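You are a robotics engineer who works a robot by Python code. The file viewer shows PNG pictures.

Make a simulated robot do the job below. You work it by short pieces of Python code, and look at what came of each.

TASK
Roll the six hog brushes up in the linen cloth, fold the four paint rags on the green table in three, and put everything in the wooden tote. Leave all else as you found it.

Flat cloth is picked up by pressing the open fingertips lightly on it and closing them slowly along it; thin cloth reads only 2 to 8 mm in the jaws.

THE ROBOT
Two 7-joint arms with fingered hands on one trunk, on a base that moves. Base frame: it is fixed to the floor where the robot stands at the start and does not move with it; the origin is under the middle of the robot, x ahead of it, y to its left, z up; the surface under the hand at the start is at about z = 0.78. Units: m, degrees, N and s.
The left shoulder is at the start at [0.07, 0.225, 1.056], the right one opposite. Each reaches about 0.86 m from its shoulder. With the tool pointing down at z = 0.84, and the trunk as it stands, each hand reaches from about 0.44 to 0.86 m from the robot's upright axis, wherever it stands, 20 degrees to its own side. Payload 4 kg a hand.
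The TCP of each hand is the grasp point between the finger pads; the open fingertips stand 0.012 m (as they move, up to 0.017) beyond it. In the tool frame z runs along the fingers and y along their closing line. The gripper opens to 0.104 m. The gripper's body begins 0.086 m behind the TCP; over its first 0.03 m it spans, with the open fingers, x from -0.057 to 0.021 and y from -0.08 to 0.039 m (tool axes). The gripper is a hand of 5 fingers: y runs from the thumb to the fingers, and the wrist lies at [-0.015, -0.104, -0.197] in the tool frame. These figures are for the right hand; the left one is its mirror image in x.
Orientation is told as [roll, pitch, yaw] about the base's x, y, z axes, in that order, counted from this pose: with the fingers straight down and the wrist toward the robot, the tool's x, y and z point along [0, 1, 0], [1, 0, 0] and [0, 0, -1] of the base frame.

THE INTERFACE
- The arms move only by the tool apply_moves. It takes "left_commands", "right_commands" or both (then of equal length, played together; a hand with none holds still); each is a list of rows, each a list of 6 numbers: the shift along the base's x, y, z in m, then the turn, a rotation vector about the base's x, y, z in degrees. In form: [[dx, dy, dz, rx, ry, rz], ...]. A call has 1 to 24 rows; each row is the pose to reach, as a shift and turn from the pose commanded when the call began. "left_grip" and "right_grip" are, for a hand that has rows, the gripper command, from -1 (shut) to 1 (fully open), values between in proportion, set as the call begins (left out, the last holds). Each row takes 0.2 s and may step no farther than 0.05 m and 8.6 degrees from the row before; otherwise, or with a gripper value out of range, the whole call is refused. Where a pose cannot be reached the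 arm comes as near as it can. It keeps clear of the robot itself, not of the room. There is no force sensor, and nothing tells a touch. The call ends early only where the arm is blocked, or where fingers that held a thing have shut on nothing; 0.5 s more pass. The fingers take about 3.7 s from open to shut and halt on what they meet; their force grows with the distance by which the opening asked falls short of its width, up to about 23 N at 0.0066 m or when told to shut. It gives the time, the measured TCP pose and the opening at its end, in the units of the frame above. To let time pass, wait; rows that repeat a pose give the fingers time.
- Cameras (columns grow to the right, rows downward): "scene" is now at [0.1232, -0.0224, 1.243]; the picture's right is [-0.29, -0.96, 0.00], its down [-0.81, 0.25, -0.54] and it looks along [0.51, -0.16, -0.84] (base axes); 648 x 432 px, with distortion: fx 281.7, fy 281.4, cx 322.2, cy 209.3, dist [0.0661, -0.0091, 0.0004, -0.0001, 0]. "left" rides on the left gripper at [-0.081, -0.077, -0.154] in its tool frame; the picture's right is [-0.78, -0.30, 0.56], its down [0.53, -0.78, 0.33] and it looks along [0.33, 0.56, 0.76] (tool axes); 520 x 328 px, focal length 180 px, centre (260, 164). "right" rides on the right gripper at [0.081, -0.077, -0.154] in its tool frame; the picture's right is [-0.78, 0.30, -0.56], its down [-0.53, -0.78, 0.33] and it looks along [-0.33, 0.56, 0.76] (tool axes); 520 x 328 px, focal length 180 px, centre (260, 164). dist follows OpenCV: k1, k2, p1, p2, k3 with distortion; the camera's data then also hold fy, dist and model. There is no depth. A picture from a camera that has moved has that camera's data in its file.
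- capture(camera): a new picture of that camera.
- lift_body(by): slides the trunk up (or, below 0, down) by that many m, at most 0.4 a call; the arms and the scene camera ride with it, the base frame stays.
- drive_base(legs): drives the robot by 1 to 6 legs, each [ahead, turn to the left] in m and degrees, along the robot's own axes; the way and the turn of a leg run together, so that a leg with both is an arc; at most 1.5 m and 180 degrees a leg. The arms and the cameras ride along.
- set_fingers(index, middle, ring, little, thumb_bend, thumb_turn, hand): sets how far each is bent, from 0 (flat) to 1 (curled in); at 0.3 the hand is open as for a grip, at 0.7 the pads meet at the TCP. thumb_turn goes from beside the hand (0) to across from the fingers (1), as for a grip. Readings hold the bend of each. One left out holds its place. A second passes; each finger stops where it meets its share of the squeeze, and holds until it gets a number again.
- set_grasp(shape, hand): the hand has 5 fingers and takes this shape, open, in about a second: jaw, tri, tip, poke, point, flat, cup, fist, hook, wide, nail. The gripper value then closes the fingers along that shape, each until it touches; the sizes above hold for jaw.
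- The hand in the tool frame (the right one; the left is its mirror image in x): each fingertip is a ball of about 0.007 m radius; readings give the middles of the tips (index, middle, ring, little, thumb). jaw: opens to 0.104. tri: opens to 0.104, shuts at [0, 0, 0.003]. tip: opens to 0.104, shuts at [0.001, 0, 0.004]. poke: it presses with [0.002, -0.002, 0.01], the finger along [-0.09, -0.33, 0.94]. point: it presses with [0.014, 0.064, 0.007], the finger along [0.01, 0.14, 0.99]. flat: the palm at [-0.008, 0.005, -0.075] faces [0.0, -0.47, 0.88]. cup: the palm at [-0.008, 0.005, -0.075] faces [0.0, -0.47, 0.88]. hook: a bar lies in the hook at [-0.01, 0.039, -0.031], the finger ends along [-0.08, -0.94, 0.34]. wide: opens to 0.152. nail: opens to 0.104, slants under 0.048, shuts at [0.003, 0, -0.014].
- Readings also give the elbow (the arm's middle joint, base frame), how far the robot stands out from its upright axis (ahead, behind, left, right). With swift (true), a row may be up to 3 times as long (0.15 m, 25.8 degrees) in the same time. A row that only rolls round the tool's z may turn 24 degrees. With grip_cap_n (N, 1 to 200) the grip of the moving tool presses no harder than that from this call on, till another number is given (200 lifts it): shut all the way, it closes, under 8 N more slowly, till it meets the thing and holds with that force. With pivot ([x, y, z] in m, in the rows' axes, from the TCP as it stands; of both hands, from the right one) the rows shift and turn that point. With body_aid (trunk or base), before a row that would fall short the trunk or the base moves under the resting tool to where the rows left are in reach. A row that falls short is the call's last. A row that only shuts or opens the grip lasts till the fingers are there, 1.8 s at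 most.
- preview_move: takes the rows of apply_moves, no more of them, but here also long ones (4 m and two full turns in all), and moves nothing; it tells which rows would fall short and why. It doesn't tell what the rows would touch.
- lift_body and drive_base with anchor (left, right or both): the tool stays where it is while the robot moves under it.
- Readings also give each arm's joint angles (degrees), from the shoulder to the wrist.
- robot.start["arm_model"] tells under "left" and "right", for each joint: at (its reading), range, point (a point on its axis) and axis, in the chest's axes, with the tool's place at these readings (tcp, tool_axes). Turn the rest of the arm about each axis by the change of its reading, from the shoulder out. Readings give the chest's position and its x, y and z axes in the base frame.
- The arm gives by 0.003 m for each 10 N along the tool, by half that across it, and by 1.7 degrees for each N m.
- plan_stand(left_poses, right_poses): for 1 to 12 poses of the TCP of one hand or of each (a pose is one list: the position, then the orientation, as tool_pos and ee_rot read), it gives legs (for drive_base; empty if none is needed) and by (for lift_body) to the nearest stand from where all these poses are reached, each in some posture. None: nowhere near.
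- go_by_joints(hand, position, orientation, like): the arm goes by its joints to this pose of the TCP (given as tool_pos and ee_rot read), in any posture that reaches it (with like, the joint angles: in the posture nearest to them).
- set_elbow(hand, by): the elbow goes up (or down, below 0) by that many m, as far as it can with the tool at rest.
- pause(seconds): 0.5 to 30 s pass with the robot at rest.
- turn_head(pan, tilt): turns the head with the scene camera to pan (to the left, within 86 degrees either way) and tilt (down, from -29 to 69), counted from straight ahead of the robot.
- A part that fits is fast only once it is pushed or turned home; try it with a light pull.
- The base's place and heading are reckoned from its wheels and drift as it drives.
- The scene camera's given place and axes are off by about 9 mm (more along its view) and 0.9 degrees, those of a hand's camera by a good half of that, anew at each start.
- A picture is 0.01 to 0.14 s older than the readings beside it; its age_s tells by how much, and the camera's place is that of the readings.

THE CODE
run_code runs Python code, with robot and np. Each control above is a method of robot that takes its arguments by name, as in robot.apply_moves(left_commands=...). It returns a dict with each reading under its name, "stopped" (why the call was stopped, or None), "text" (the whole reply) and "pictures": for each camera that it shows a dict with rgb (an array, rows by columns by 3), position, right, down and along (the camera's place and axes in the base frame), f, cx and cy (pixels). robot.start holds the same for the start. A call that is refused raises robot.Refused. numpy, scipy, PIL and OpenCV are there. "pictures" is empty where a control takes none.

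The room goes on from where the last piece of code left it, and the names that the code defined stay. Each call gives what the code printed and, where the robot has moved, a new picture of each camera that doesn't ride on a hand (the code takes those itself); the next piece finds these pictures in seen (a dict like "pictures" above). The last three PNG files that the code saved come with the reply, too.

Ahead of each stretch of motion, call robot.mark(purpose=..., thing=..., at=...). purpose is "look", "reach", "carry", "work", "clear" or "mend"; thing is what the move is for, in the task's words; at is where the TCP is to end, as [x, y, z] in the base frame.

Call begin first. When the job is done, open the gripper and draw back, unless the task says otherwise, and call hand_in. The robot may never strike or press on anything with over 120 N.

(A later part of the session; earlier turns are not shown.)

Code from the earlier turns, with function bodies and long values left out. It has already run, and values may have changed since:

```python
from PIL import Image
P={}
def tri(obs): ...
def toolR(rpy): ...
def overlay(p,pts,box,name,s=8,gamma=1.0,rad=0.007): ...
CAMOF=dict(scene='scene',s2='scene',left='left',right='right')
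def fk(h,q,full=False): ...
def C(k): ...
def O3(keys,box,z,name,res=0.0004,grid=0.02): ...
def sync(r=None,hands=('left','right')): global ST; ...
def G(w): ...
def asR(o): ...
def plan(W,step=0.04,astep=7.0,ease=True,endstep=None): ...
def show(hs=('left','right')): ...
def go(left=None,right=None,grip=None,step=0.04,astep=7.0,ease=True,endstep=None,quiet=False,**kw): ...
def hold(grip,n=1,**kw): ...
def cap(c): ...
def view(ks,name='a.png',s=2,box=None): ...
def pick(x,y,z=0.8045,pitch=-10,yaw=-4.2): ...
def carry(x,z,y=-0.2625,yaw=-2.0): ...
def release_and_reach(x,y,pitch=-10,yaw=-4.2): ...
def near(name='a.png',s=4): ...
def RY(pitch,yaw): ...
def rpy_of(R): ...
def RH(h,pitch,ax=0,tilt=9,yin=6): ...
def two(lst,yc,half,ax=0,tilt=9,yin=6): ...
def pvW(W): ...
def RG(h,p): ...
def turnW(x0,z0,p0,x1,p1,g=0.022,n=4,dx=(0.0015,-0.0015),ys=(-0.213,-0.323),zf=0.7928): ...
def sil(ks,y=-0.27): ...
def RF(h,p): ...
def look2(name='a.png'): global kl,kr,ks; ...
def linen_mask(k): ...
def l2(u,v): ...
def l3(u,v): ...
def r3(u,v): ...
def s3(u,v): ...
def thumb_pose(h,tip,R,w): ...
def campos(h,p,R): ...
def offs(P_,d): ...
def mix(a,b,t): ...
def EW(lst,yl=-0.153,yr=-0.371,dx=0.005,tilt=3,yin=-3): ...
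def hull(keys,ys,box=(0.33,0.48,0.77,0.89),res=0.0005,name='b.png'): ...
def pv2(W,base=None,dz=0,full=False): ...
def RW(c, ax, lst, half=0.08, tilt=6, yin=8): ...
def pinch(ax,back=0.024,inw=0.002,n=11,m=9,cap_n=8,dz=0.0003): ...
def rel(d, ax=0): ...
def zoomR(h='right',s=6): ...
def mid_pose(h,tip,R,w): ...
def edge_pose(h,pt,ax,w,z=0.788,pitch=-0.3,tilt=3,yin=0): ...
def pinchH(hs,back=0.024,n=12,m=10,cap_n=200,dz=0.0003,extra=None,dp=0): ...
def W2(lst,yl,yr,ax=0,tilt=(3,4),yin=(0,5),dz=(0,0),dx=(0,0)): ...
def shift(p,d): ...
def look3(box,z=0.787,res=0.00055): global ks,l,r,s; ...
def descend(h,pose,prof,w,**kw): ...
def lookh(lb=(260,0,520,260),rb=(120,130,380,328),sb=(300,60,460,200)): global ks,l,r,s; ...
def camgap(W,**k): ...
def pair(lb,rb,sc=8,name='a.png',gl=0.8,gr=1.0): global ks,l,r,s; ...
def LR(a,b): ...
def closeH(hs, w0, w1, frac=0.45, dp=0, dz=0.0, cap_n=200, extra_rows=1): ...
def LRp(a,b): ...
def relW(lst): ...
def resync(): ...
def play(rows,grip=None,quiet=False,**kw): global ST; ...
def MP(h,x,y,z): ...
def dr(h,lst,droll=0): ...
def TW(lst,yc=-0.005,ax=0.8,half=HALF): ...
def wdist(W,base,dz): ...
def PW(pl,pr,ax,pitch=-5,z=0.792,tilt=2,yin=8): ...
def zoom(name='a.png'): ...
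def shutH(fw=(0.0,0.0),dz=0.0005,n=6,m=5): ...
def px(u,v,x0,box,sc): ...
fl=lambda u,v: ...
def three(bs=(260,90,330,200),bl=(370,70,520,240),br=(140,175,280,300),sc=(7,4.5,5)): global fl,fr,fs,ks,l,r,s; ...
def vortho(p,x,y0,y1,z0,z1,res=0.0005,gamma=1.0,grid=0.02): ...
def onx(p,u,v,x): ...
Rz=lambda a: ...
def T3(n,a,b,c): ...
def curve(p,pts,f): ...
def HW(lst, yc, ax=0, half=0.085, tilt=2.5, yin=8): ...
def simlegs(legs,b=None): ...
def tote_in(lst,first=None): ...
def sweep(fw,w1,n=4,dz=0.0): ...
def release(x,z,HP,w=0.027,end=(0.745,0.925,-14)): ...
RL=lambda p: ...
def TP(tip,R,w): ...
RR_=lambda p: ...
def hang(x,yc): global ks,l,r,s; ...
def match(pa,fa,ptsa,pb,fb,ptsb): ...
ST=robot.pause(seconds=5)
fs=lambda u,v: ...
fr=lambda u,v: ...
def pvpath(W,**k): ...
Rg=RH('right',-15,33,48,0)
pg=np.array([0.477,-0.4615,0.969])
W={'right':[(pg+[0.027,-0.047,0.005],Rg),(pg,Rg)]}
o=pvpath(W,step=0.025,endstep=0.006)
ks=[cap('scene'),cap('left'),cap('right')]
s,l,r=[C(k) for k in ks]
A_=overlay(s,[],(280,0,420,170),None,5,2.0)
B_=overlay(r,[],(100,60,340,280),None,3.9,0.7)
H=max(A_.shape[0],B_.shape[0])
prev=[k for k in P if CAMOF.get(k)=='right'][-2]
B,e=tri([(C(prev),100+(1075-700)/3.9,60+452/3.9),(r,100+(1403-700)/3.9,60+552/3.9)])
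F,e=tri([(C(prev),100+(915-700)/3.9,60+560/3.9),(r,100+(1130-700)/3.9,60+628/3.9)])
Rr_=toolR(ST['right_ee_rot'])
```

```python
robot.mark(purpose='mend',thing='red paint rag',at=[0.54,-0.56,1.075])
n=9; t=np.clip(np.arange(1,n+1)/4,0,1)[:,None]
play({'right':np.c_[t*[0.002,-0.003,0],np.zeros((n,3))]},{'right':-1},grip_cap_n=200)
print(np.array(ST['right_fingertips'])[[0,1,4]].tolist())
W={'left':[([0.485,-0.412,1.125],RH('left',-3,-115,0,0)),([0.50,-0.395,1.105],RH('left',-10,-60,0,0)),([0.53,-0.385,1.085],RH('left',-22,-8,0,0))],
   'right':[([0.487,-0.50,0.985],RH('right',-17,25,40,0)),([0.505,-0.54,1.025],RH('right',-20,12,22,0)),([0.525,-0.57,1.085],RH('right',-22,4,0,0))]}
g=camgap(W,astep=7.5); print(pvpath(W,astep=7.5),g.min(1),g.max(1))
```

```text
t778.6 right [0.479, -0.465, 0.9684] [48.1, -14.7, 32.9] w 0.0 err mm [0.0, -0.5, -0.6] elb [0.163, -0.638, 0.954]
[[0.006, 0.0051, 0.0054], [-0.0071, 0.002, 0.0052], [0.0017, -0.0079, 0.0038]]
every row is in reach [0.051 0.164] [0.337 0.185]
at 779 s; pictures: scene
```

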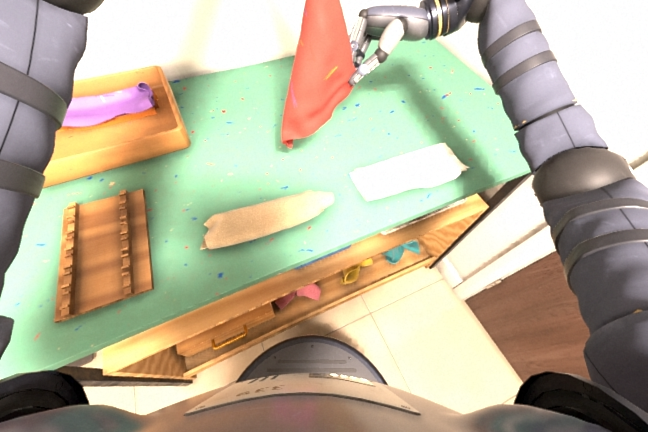

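```python
go(**W,astep=7.5)
ks=[cap('scene'),cap('left'),cap('right')]; s,l,r=[C(k) for k in ks]; view(ks[1:],'b.png',1.7)
Image.fromarray(np.hstack([vortho(c,0.53,-0.63,-0.33,0.81,1.12,0.0005,g) for c,g in ((s,2.0),(l,0.7),(r,0.9))])).save('a.png')
```

```text
t787.4 left [0.53, -0.3854, 1.0856] [-0.2, -22.1, -8.0] w 0.0 err mm [0.0, -0.4, 0.6] elb [0.441, -0.046, 1.216]
t787.4 right [0.5243, -0.57, 1.085] [0.1, -21.9, 3.9] w 0.0 err mm [-0.7, 0.0, 0.0] elb [0.12, -0.6899, 1.049]
at 788 s; pictures: scene, b.png, a.png
```

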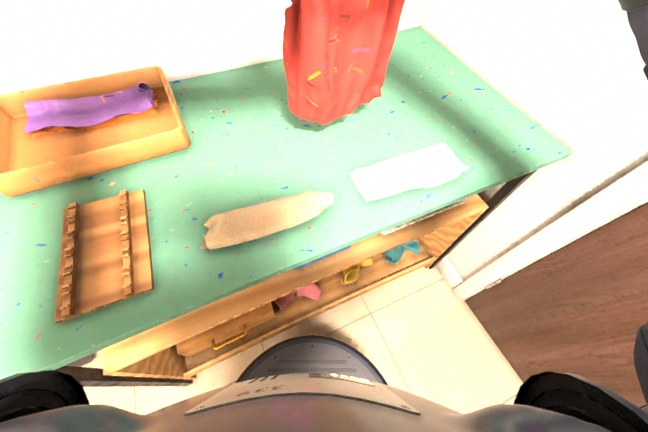

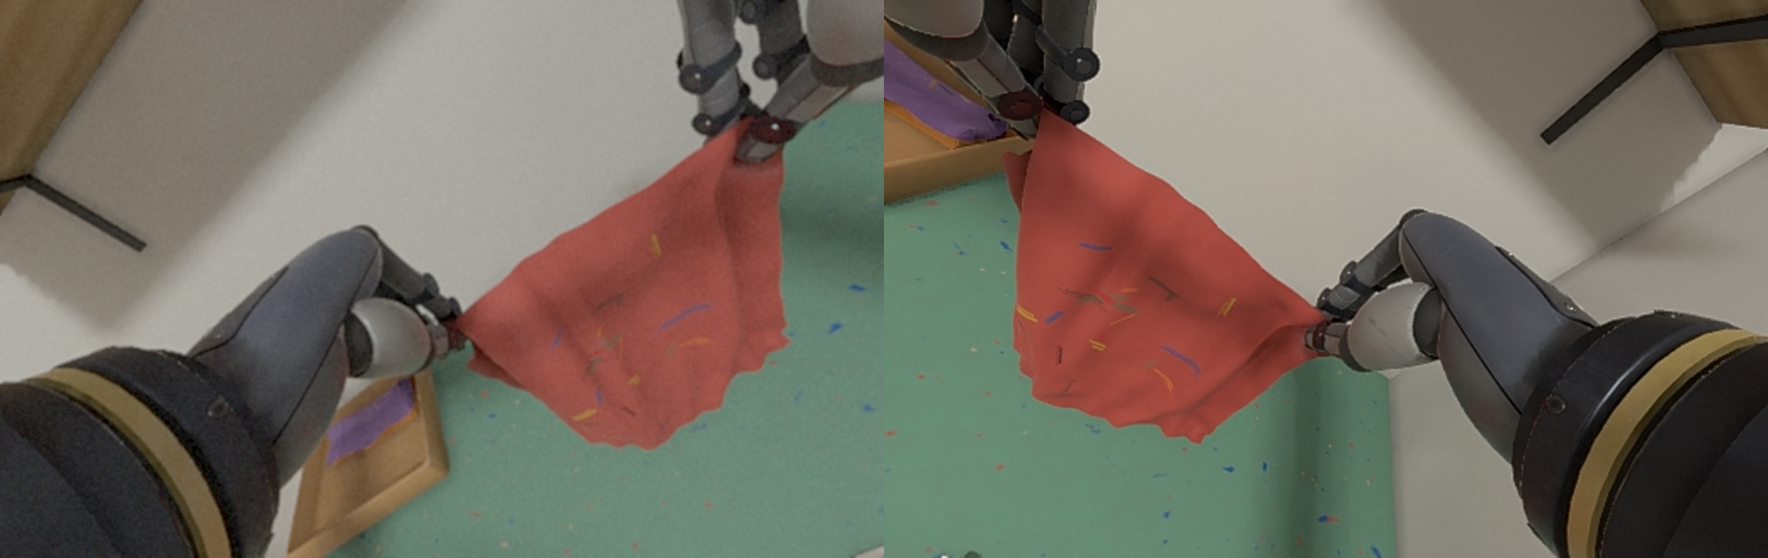

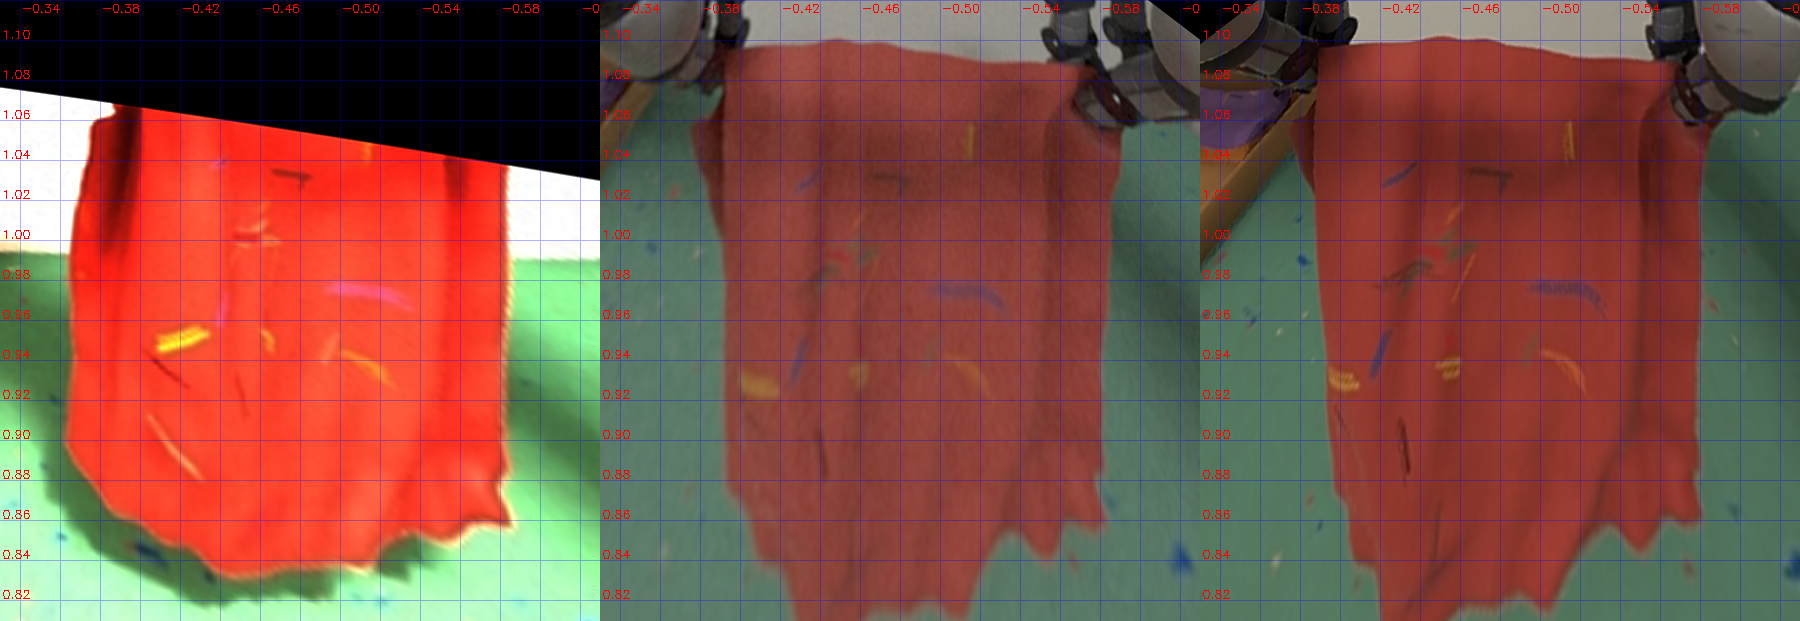

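```python
HP=dict(half=0.102,tilt=0,yin=0)
W=HW([(0.56,1.10,-24)],-0.45,-14,**HP); print(pvpath(W,step=0.015),camgap(W).max(1))
robot.mark(purpose='carry',thing='red paint rag',at=list(W['left'][-1][0]))
go(**W,step=0.015)
ks=[cap('scene'),cap('left'),cap('right')]; s,l,r=[C(k) for k in ks]; view(ks[1:],'b.png',1.7)
Image.fromarray(overlay(s,[],(250,0,420,140),None,6,2.0)).save('a.png')
```

```text
every row is in reach [0.049 0.204]
t791.6 left [0.5846, -0.3514, 1.1001] [-0.2, -24.2, -13.9] w 0.0 err mm [-0.1, -0.4, 0.1] elb [0.45, 0.014, 1.206]
t791.6 right [0.535, -0.5495, 1.0997] [0.0, -23.8, -13.9] w 0.0 err mm [-0.3, -0.5, -0.3] elb [0.148, -0.673, 1.071]
at 792 s; pictures: scene, b.png, a.png
```

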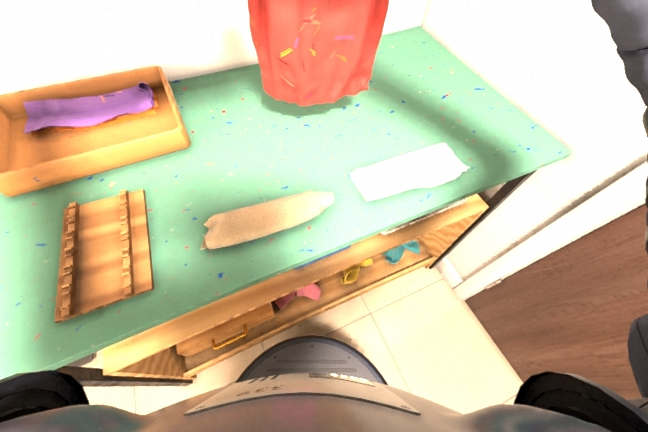

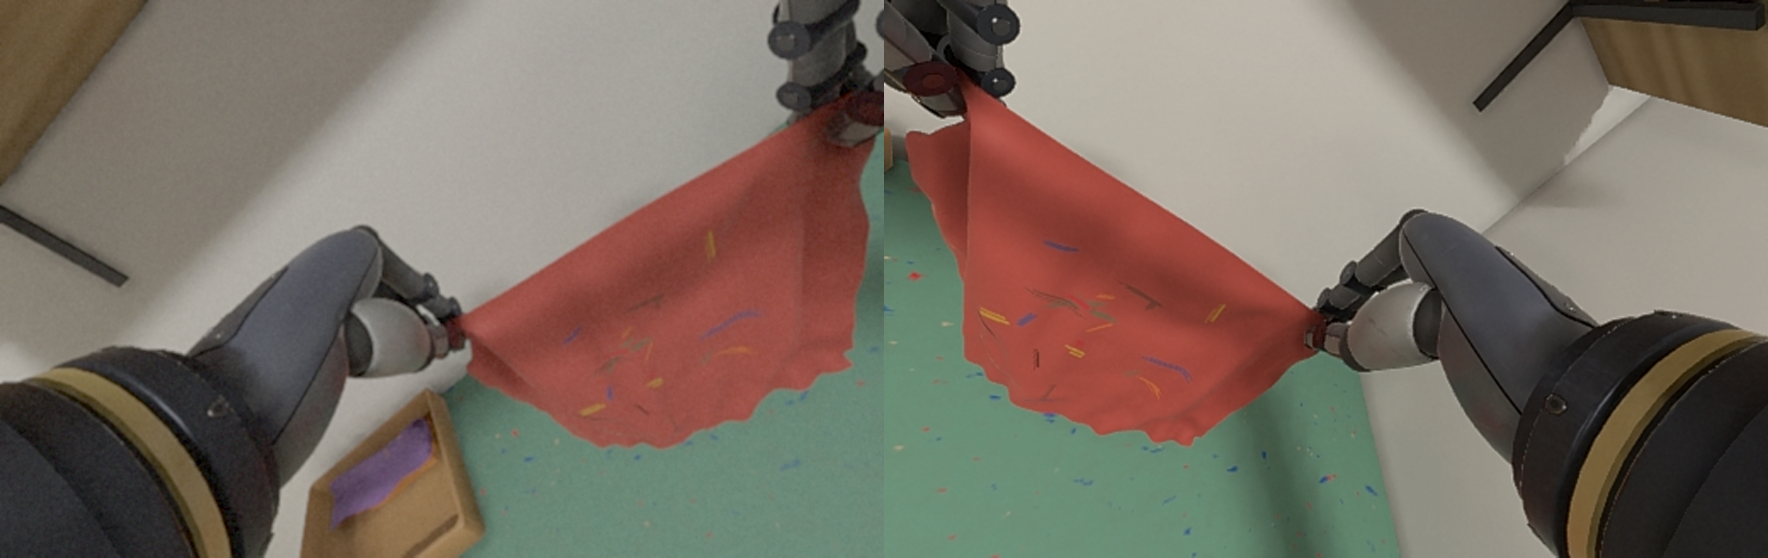

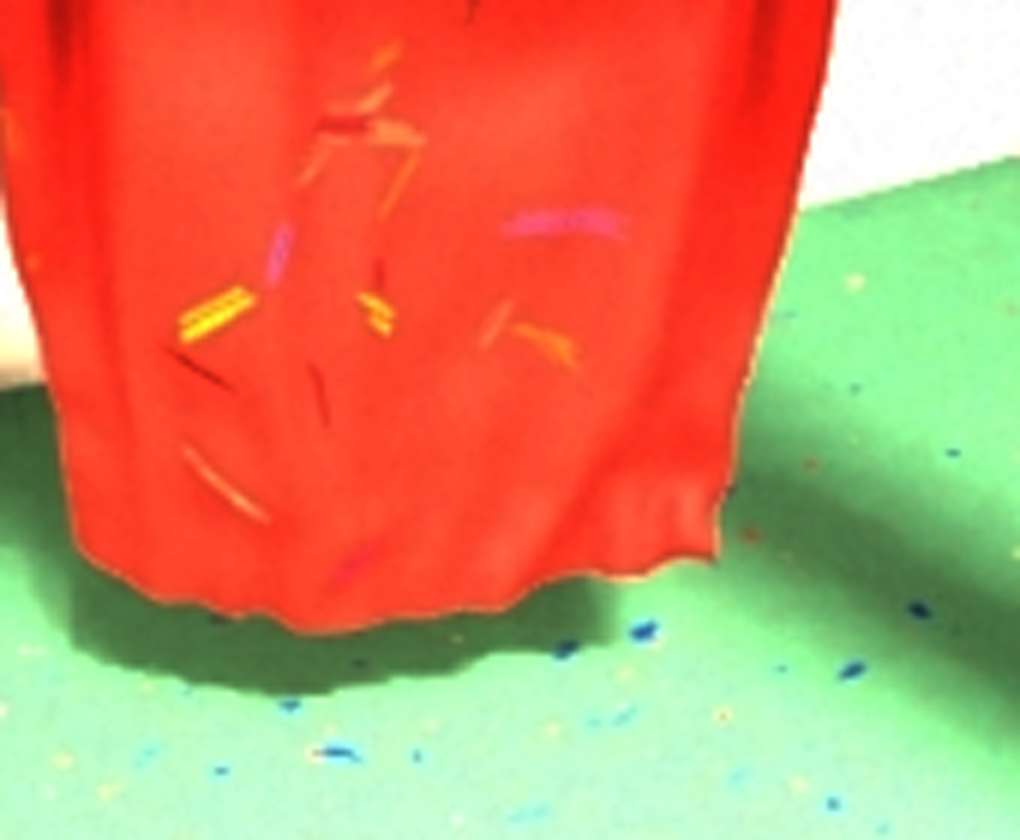

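```python
HP=dict(half=0.1015,tilt=-2,yin=6); AX=0.8; YC=-0.004
Wacc=HW([(0.822,1.05,-34),(0.77,1.0,-30),(0.72,0.965,-26),(0.737,0.953,-26),(0.833,0.895,-32),(0.818,0.884,-30),(0.765,0.833,-20)],YC,AX,**HP)
for hd in (5,6.5,8): print(hd,wdist(Wacc,(-0.01,-0.168,hd),-0.147).max().round(3),pv2(Wacc,(-0.01,-0.168,hd))[:150])
robot.mark(purpose='carry',thing='red paint rag',at=[0.82,0.097,1.058])
rr=robot.drive_base(legs=[[0,32.5]]); sync(rr); print(rr['stopped'],rr['robot x, y, heading']); show()
W=HW([(0.76,1.095,-31,-0.02),(0.818,1.058,-34)],YC,AX,**HP); g=camgap(W,step=0.02); o=pvpath(W,step=0.02); print(o,g.min(1),g.max(1))
if not rr['stopped'] and g[1].max()<0.2055 and o.startswith('every'):
    go(**W,step=0.018,endstep=0.004)
look3((0.68,0.90,-0.18,0.17),0.82,0.00058)
```

```text
5 0.627 every row is in reach
6.5 0.621 every row is in reach
8 0.621 every row is in reach
None [-0.0093, -0.1712, 7.0]
t794.6 left [0.5894, -0.0023, 1.0996] [-0.3, -24.2, 18.8] w 0.0 err mm [0.0, 0.0, 0.0] elb [0.279, 0.232, 1.206]
t794.6 right [0.6539, -0.1961, 1.1001] [0.0, -23.8, 18.7] w 0.0 err mm [0.0, 0.0, 0.0] elb [0.395, -0.509, 1.071]
every row is in reach [0.042 0.201] [0.047 0.203]
t798.7 left [0.8165, 0.0974, 1.0575] [6.1, -33.5, -6.5] w 0.0 err mm [-0.1, -0.1, -0.5] elb [0.326, 0.204, 1.124]
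t798.7 right [0.8197, -0.1054, 1.0575] [-6.2, -33.4, 8.3] w 0.0 err mm [0.3, 0.1, -0.5] elb [0.416, -0.341, 1.079]
at 799 s; pictures: scene, a.png, b.png
```

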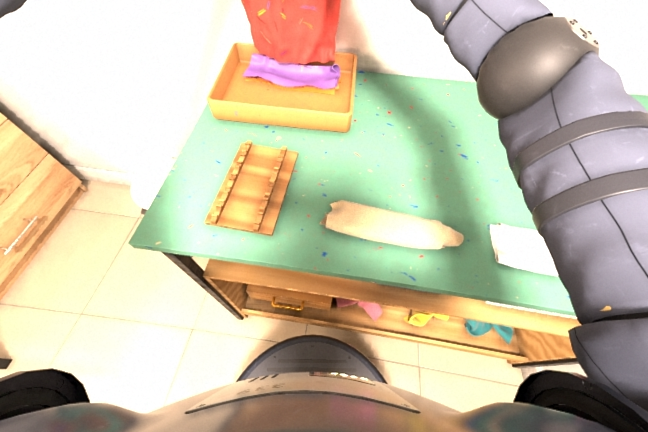

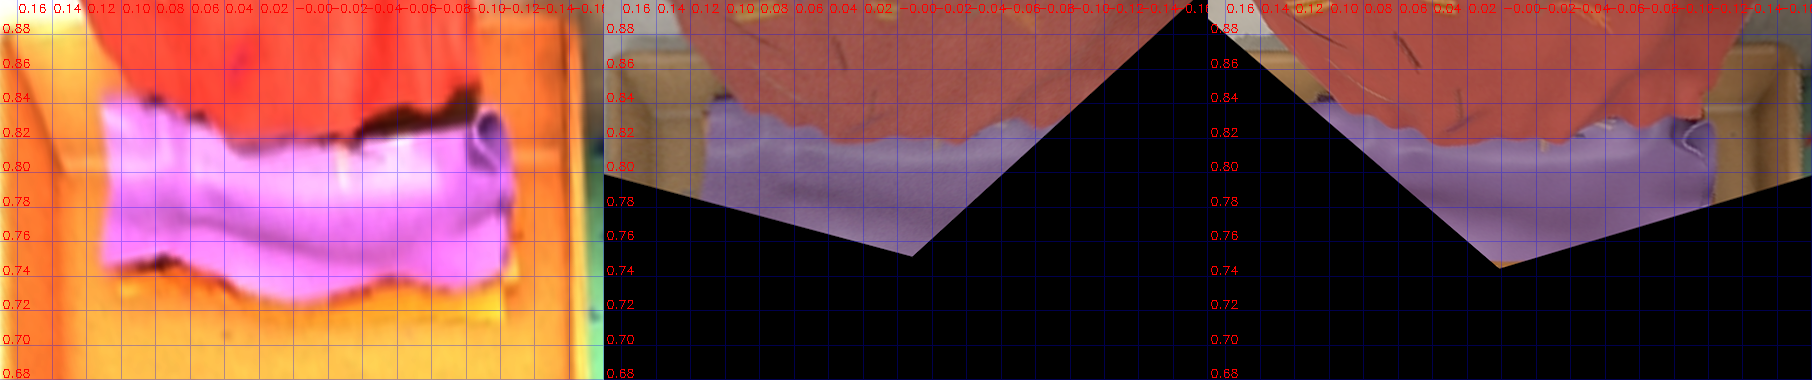

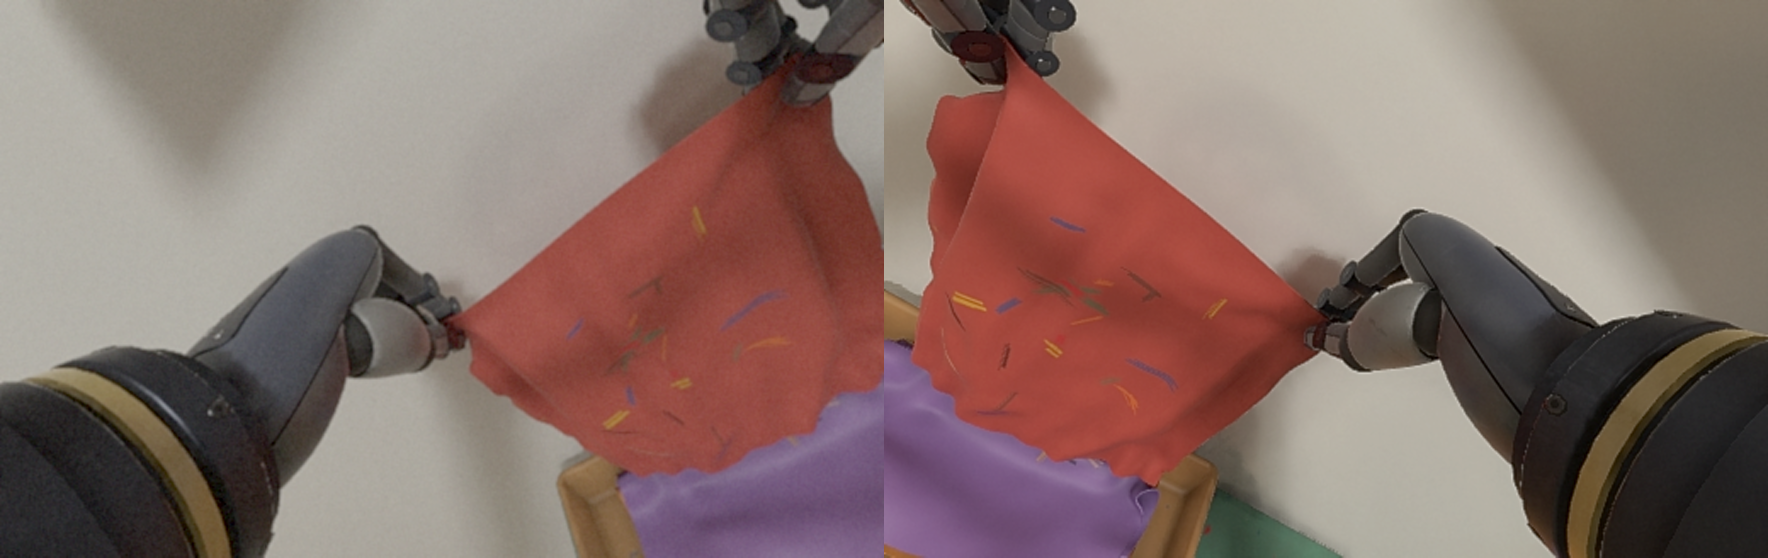

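```python
print(HP,AX,YC,Wacc if 'Wacc' in globals() else None)
show()
look3((0.58,0.92,-0.22,0.22),0.80,0.0006)
```

```text
{'half': 0.1015, 'tilt': -2, 'yin': 6} 0.8 -0.004 {'left': [(array([0.82058284, 0.09749011, 1.05      ]), array([[ 0.05336559,  0.82791394,  0.55831051],
       [ 0.99475812, -0.09291436,  0.04269889],
       [ 0.08722607,  0.55310526, -0.82853255]])), (array([0.76858284, 0.09749011, 1.        ]), array([[ 0.05928578,  0.86447965,  0.49915943],
       [ 0.99484079, -0.09240377,  0.04187293],
       [ 0.08232251,  0.4941017 , -0.86549784]])), (array([0.71858284, 0.09749011, 0.965     ]), array([[ 0.06484953,  0.8968408 ,  0.43757413],
       [ 0.99491848, -0.0919519 ,  0.04101298],
       [ 0.07701789,  0.43269091, -0.89824653]])), (array([0.73558284, 0.09749011, 0.953     ]), array([[ 0.06484953,  0.8968408 ,  0.43757413],
       [ 0.99491848, -0.0919519 ,  0.04101298],
       [ 0.07701789,  0.43269091, -0.89824653]])), (array([0.83158284, 0.09749011, 0.895     ]), array([[ 0.05636848,  0.8467117 ,  0.52905756],
       [ 0.99480006, -0.09265188,  0.04229042],
       [ 0.08482597,  0.52392264, -0.84753149]])), (array([0.81658284, 0.09749011, 0.884     ]), array([[ 0.05928578,  0.86447965,  0.49915943],
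       [ 0.99484079, -0.09240377,  0.04187293],
       [ 0.08232251,  0.4941017 , -0.86549784]])), (array([0.76358284, 0.09749011, 0.833     ]), array([[ 0.07246803,  0.93715991,  0.3412912 ],
       [ 0.99502486, -0.0913889 ,  0.03966853],
       [ 0.06836599,  0.33671853, -0.93912019]]))], 'right': [(array([ 0.82341716, -0.10549011,  1.05      ]), array([[-0.08112006,  0.82499682,  0.55928506],
       [ 0.99288023,  0.11599485, -0.0270933 ],
       [-0.08722607,  0.55310526, -0.82853255]])), (array([ 0.77141716, -0.10549011,  1.        ]), array([[-0.08704025,  0.86156253,  0.50013398],
       [ 0.99279756,  0.11650544, -0.02791926],
       [-0.08232251,  0.4941017 , -0.86549784]])), (array([ 0.72141716, -0.10549011,  0.965     ]), array([[-0.092604  ,  0.89392369,  0.43854867],
       [ 0.99271987,  0.11695731, -0.02877921],
       [-0.07701789,  0.43269091, -0.89824653]])), (array([ 0.73841716, -0.10549011,  0.953     ]), array([[-0.092604  ,  0.89392369,  0.43854867],
       [ 0.99271987,  0.11695731, -0.02877921],
       [-0.07701789,  0.43269091, -0.89824653]])), (array([ 0.83441716, -0.10549011,  0.895     ]), array([[-0.08412295,  0.84379458,  0.5300321 ],
       [ 0.9928383 ,  0.11625733, -0.02750177],
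       [-0.08482597,  0.52392264, -0.84753149]])), (array([ 0.81941716, -0.10549011,  0.884     ]), array([[-0.08704025,  0.86156253,  0.50013398],
       [ 0.99279756,  0.11650544, -0.02791926],
       [-0.08232251,  0.4941017 , -0.86549784]])), (array([ 0.76641716, -0.10549011,  0.833     ]), array([[-0.1002225 ,  0.9342428 ,  0.34226575],
       [ 0.99261349,  0.11752031, -0.03012366],
       [-0.06836599,  0.33671853, -0.93912019]]))]}
t798.7 left [0.8165, 0.0974, 1.0575] [6.1, -33.5, -6.5] w 0.0 err mm [-0.1, -0.1, -0.5] elb [0.326, 0.204, 1.124]
t798.7 right [0.8197, -0.1054, 1.0575] [-6.2, -33.4, 8.3] w 0.0 err mm [0.3, 0.1, -0.5] elb [0.416, -0.341, 1.079]
at 799 s; pictures: b.png
```

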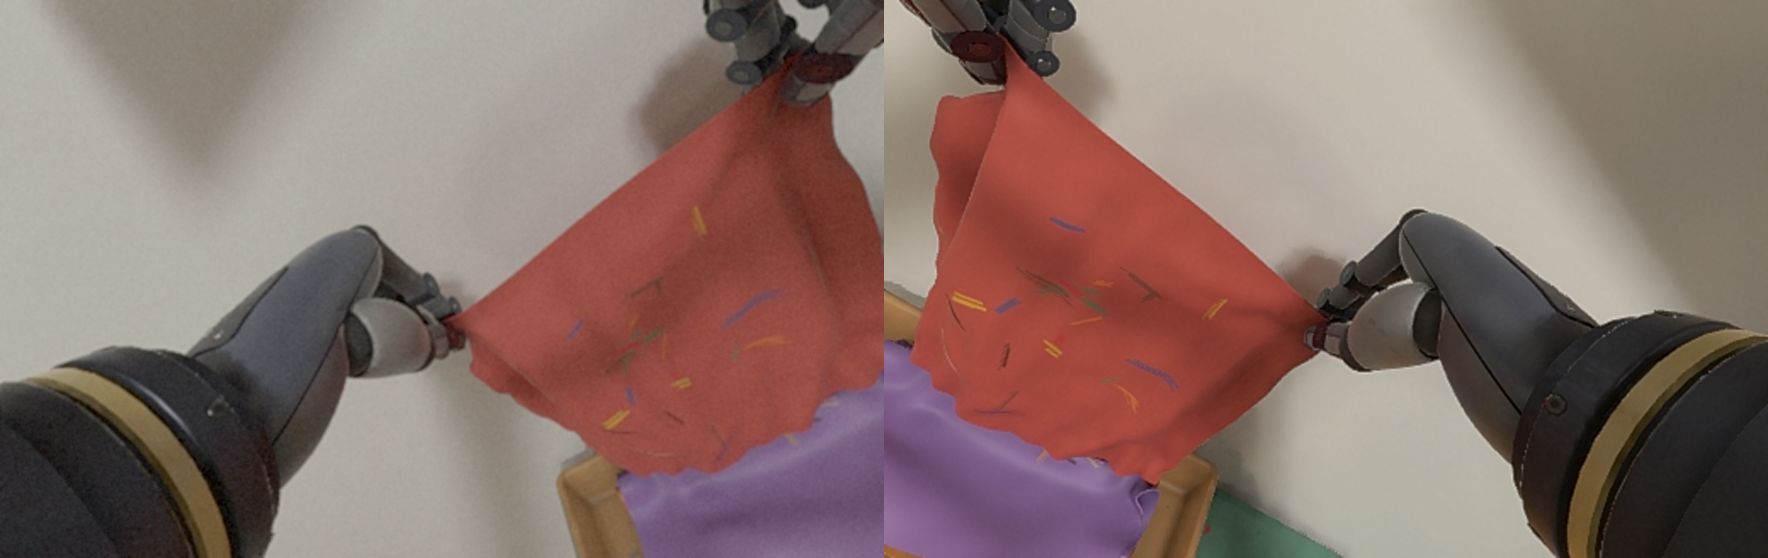

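```python
from PIL import Image
Image.fromarray(s['rgb']).resize((1296,864),Image.LANCZOS).save('c.png')
```

```text
at 799 s; pictures: c.png
```

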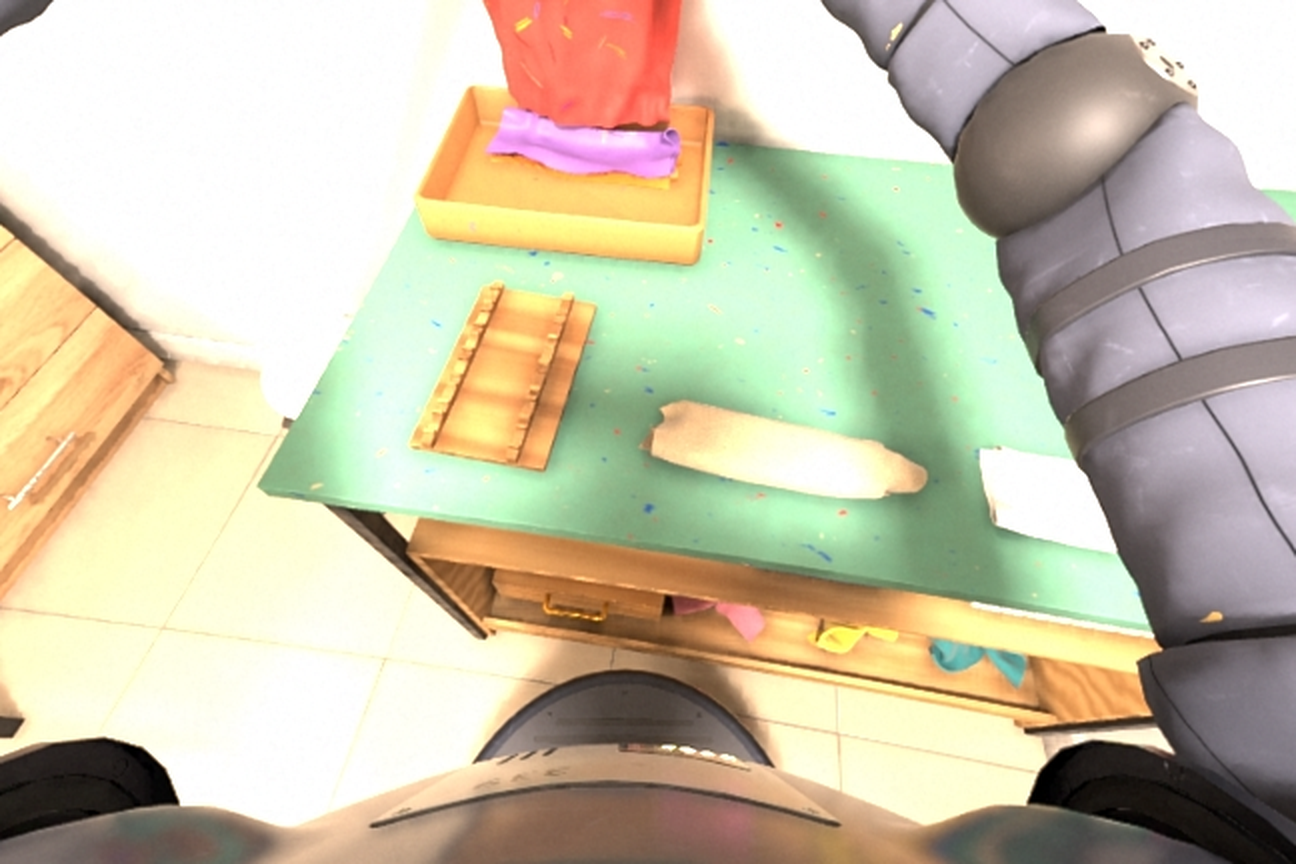

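```python
robot.mark(purpose='work',thing='red paint rag (fold in three in the tote)',at=[0.72,YC,0.962])
W=HW([(0.819,1.046,-33),(0.775,1.0,-30),(0.724,0.962,-26)],YC,AX,**HP)
print(pvpath(W,step=0.016))
go(**W,step=0.016)
look3((0.62,0.90,-0.18,0.18),0.805,0.0006)
Image.fromarray(overlay(s,[],(200,0,380,140),None,6,2.0)).save('c.png')
```

```text
every row is in reach
t801.9 left [0.7227, 0.0966, 0.9622] [4.7, -25.9, -5.8] w 0.0 err mm [0.1, -0.9, 0.2] elb [0.28, 0.28, 1.098]
t801.9 right [0.7251, -0.1064, 0.9619] [-4.9, -25.8, 7.5] w 0.0 err mm [-0.3, -0.9, -0.1] elb [0.417, -0.401, 1.023]
at 802 s; pictures: scene, a.png, b.png, c.png
```

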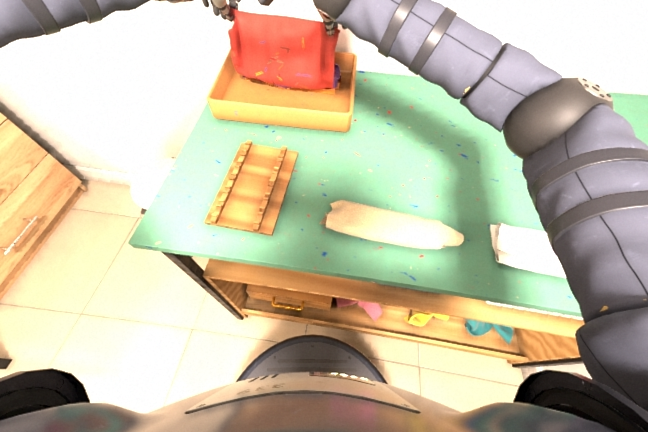

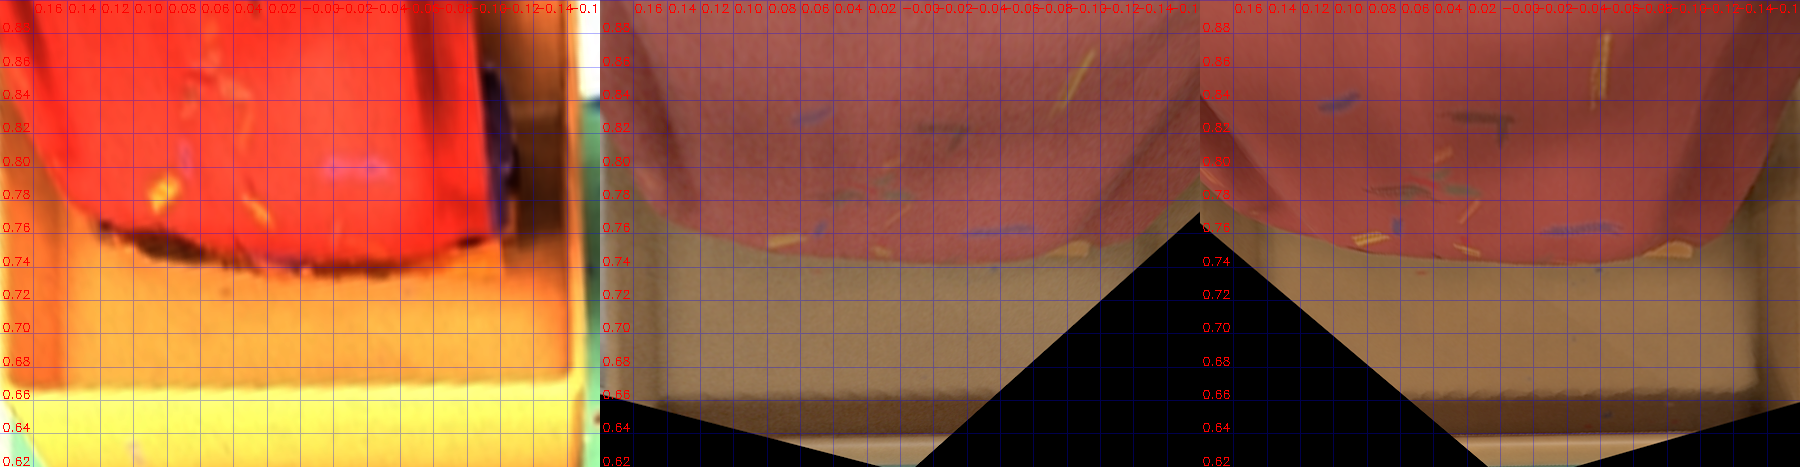

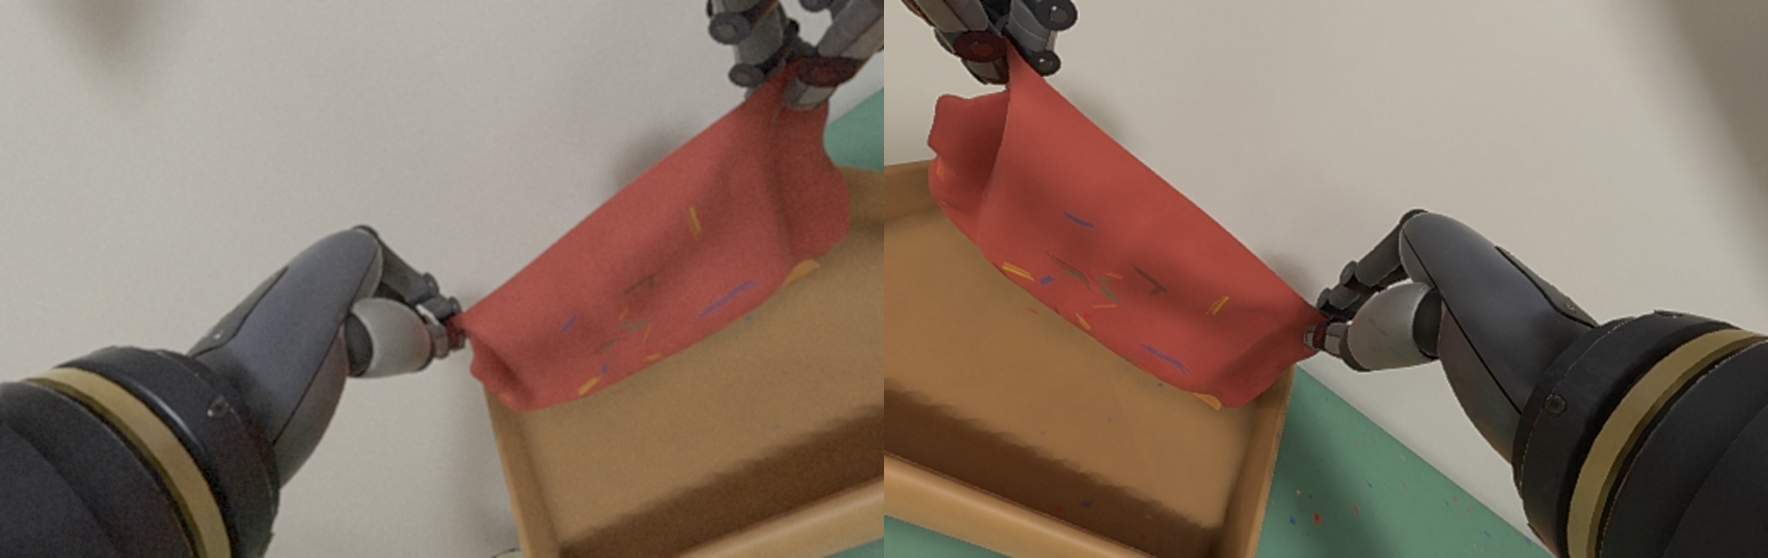

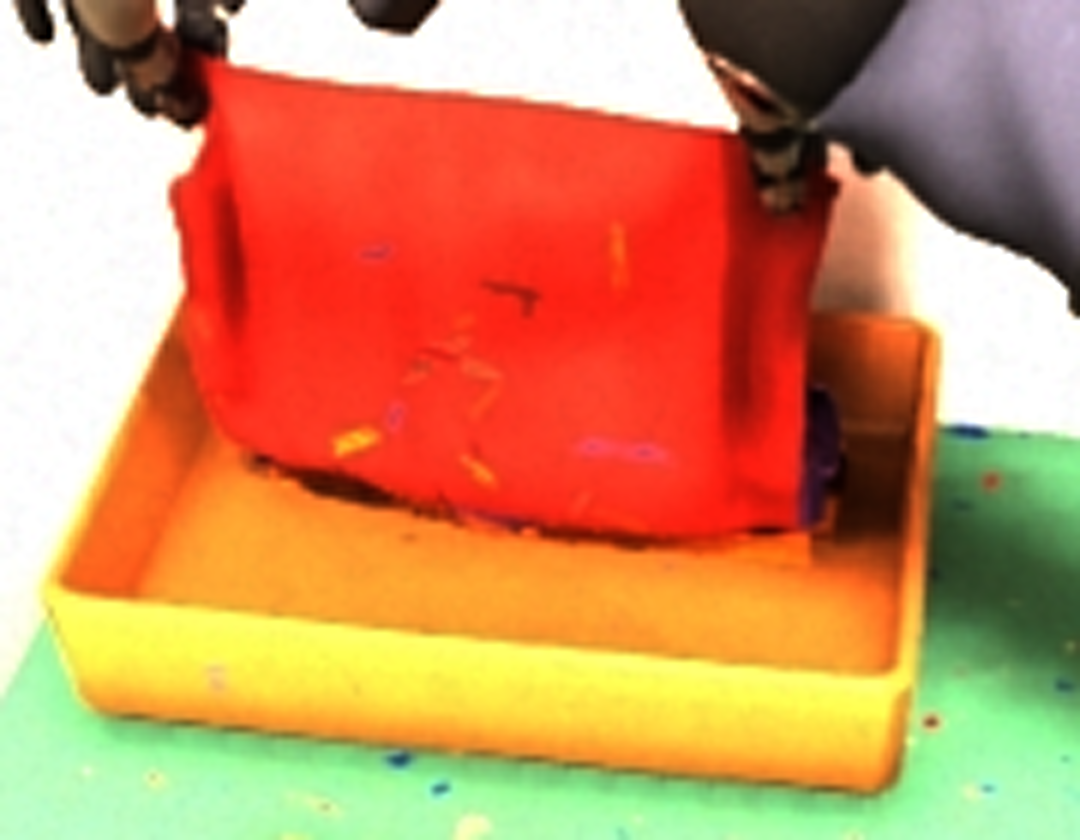

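```python
robot.mark(purpose='work',thing='red paint rag (fold in three in the tote)',at=[0.832,YC,0.896])
W=HW([(0.742,0.955,-26),(0.79,0.925,-29),(0.832,0.896,-32)],YC,AX,**HP)
print(pvpath(W,step=0.016))
go(**W,step=0.016)
look3((0.62,0.90,-0.18,0.18),0.812,0.0006)
Image.fromarray(overlay(s,[],(200,0,380,140),None,6,2.0)).save('c.png')
```

```text
every row is in reach
t804.9 left [0.8304, 0.0971, 0.896] [5.9, -31.5, -6.3] w 0.0 err mm [-0.2, -0.4, 0.0] elb [0.339, 0.188, 1.047]
t804.9 right [0.8328, -0.1058, 0.896] [-5.6, -31.5, 7.9] w 0.0 err mm [-0.6, -0.3, 0.0] elb [0.411, -0.336, 1.003]
at 805 s; pictures: scene, a.png, b.png, c.png
```

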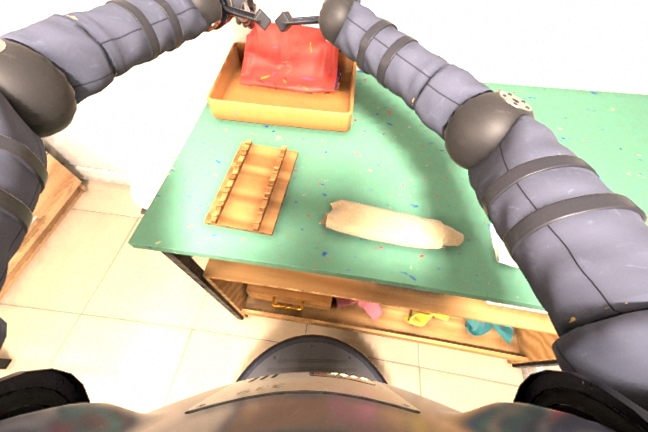

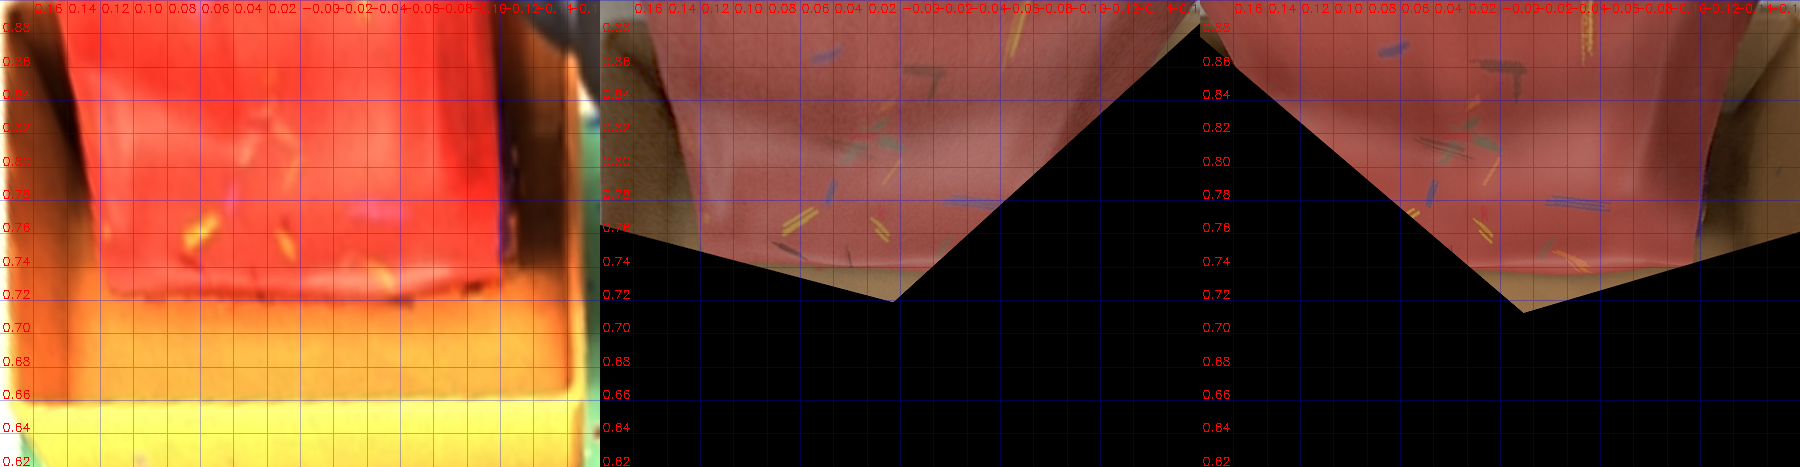

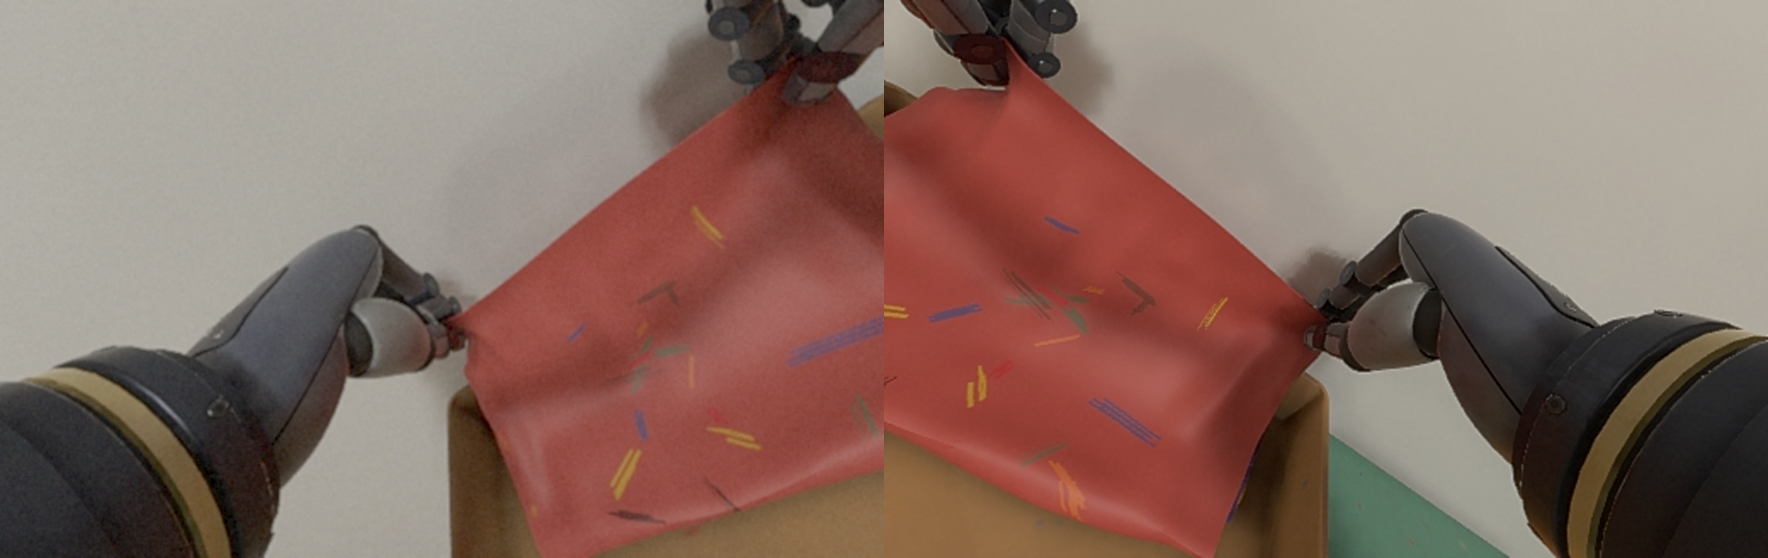

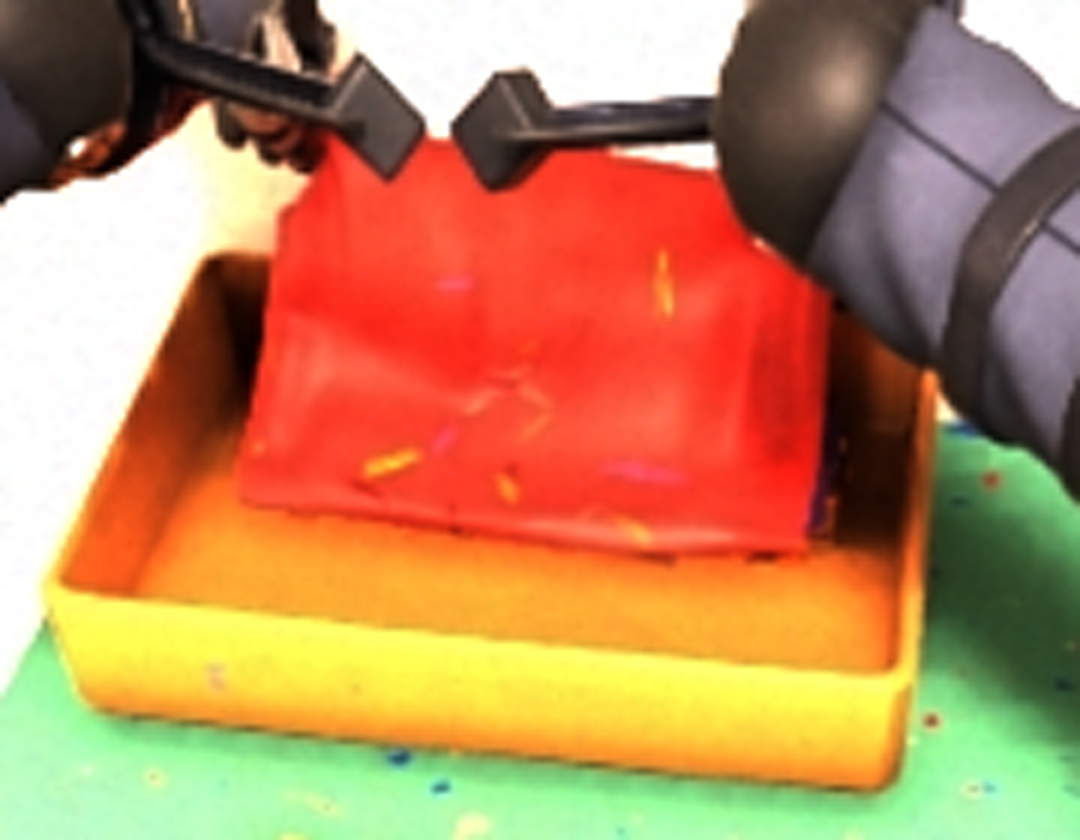

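```python
def TB(n,a,b):
    X,e=tri([(l,a[0]/1.7,a[1]/1.7),(r,(b[0]-884)/1.7,b[1]/1.7)]); print(n,X.round(3),e); return X
P=[TB('yellow top',(697,208),(1224,299)),TB('yellow top lo',(722,242),(1202,327)),TB('blue top hi',(584,325),(1047,219)),TB('blue top lo',(569,340),(1077,233)),
TB('T',(672,287),(1141,293)),TB('green',(672,351),(1076,320)),TB('or',(691,385),(1037,345)),TB('blue mid',(642,425),(954,314)),TB('yel',(735,437),(977,387)),TB('blue long l',(792,360),(1092,402)),TB('dk',(720,495),(890,381))]
```

```text
yellow top [ 0.826 -0.046  0.872] [array([-0.3, -0.4]), array([-0.3,  0.3])]
yellow top lo [ 0.826 -0.048  0.847] [array([-0.4, -0.5]), array([-0.4,  0.4])]
blue top hi [0.789 0.029 0.882] [array([1.2, 1.6]), array([ 2. , -1.4])]
blue top lo [0.858 0.05  0.821] [array([-1. , -2.1]), array([-2.6,  1.4])]
T [ 0.804 -0.012  0.861] [array([-0.6, -0.8]), array([-0.8,  0.6])]
green [0.805 0.006 0.821] [array([-0.1, -0.1]), array([-0.1,  0.1])]
or [0.792 0.01  0.809] [array([0.3, 0.4]), array([ 0.4, -0.3])]
blue mid [0.785 0.042 0.81 ] [array([0.2, 0.3]), array([ 0.4, -0.2])]
yel [0.766 0.011 0.804] [array([0., 0.]), array([ 0.1, -0. ])]
blue long l [ 0.78  -0.028  0.809] [array([0.7, 0.7]), array([ 0.6, -0.6])]
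dk [0.751 0.031 0.806] [array([-2.4, -4.2]), array([-6. ,  3.1])]
at 805 s; pictures: none, as the robot has not moved
```

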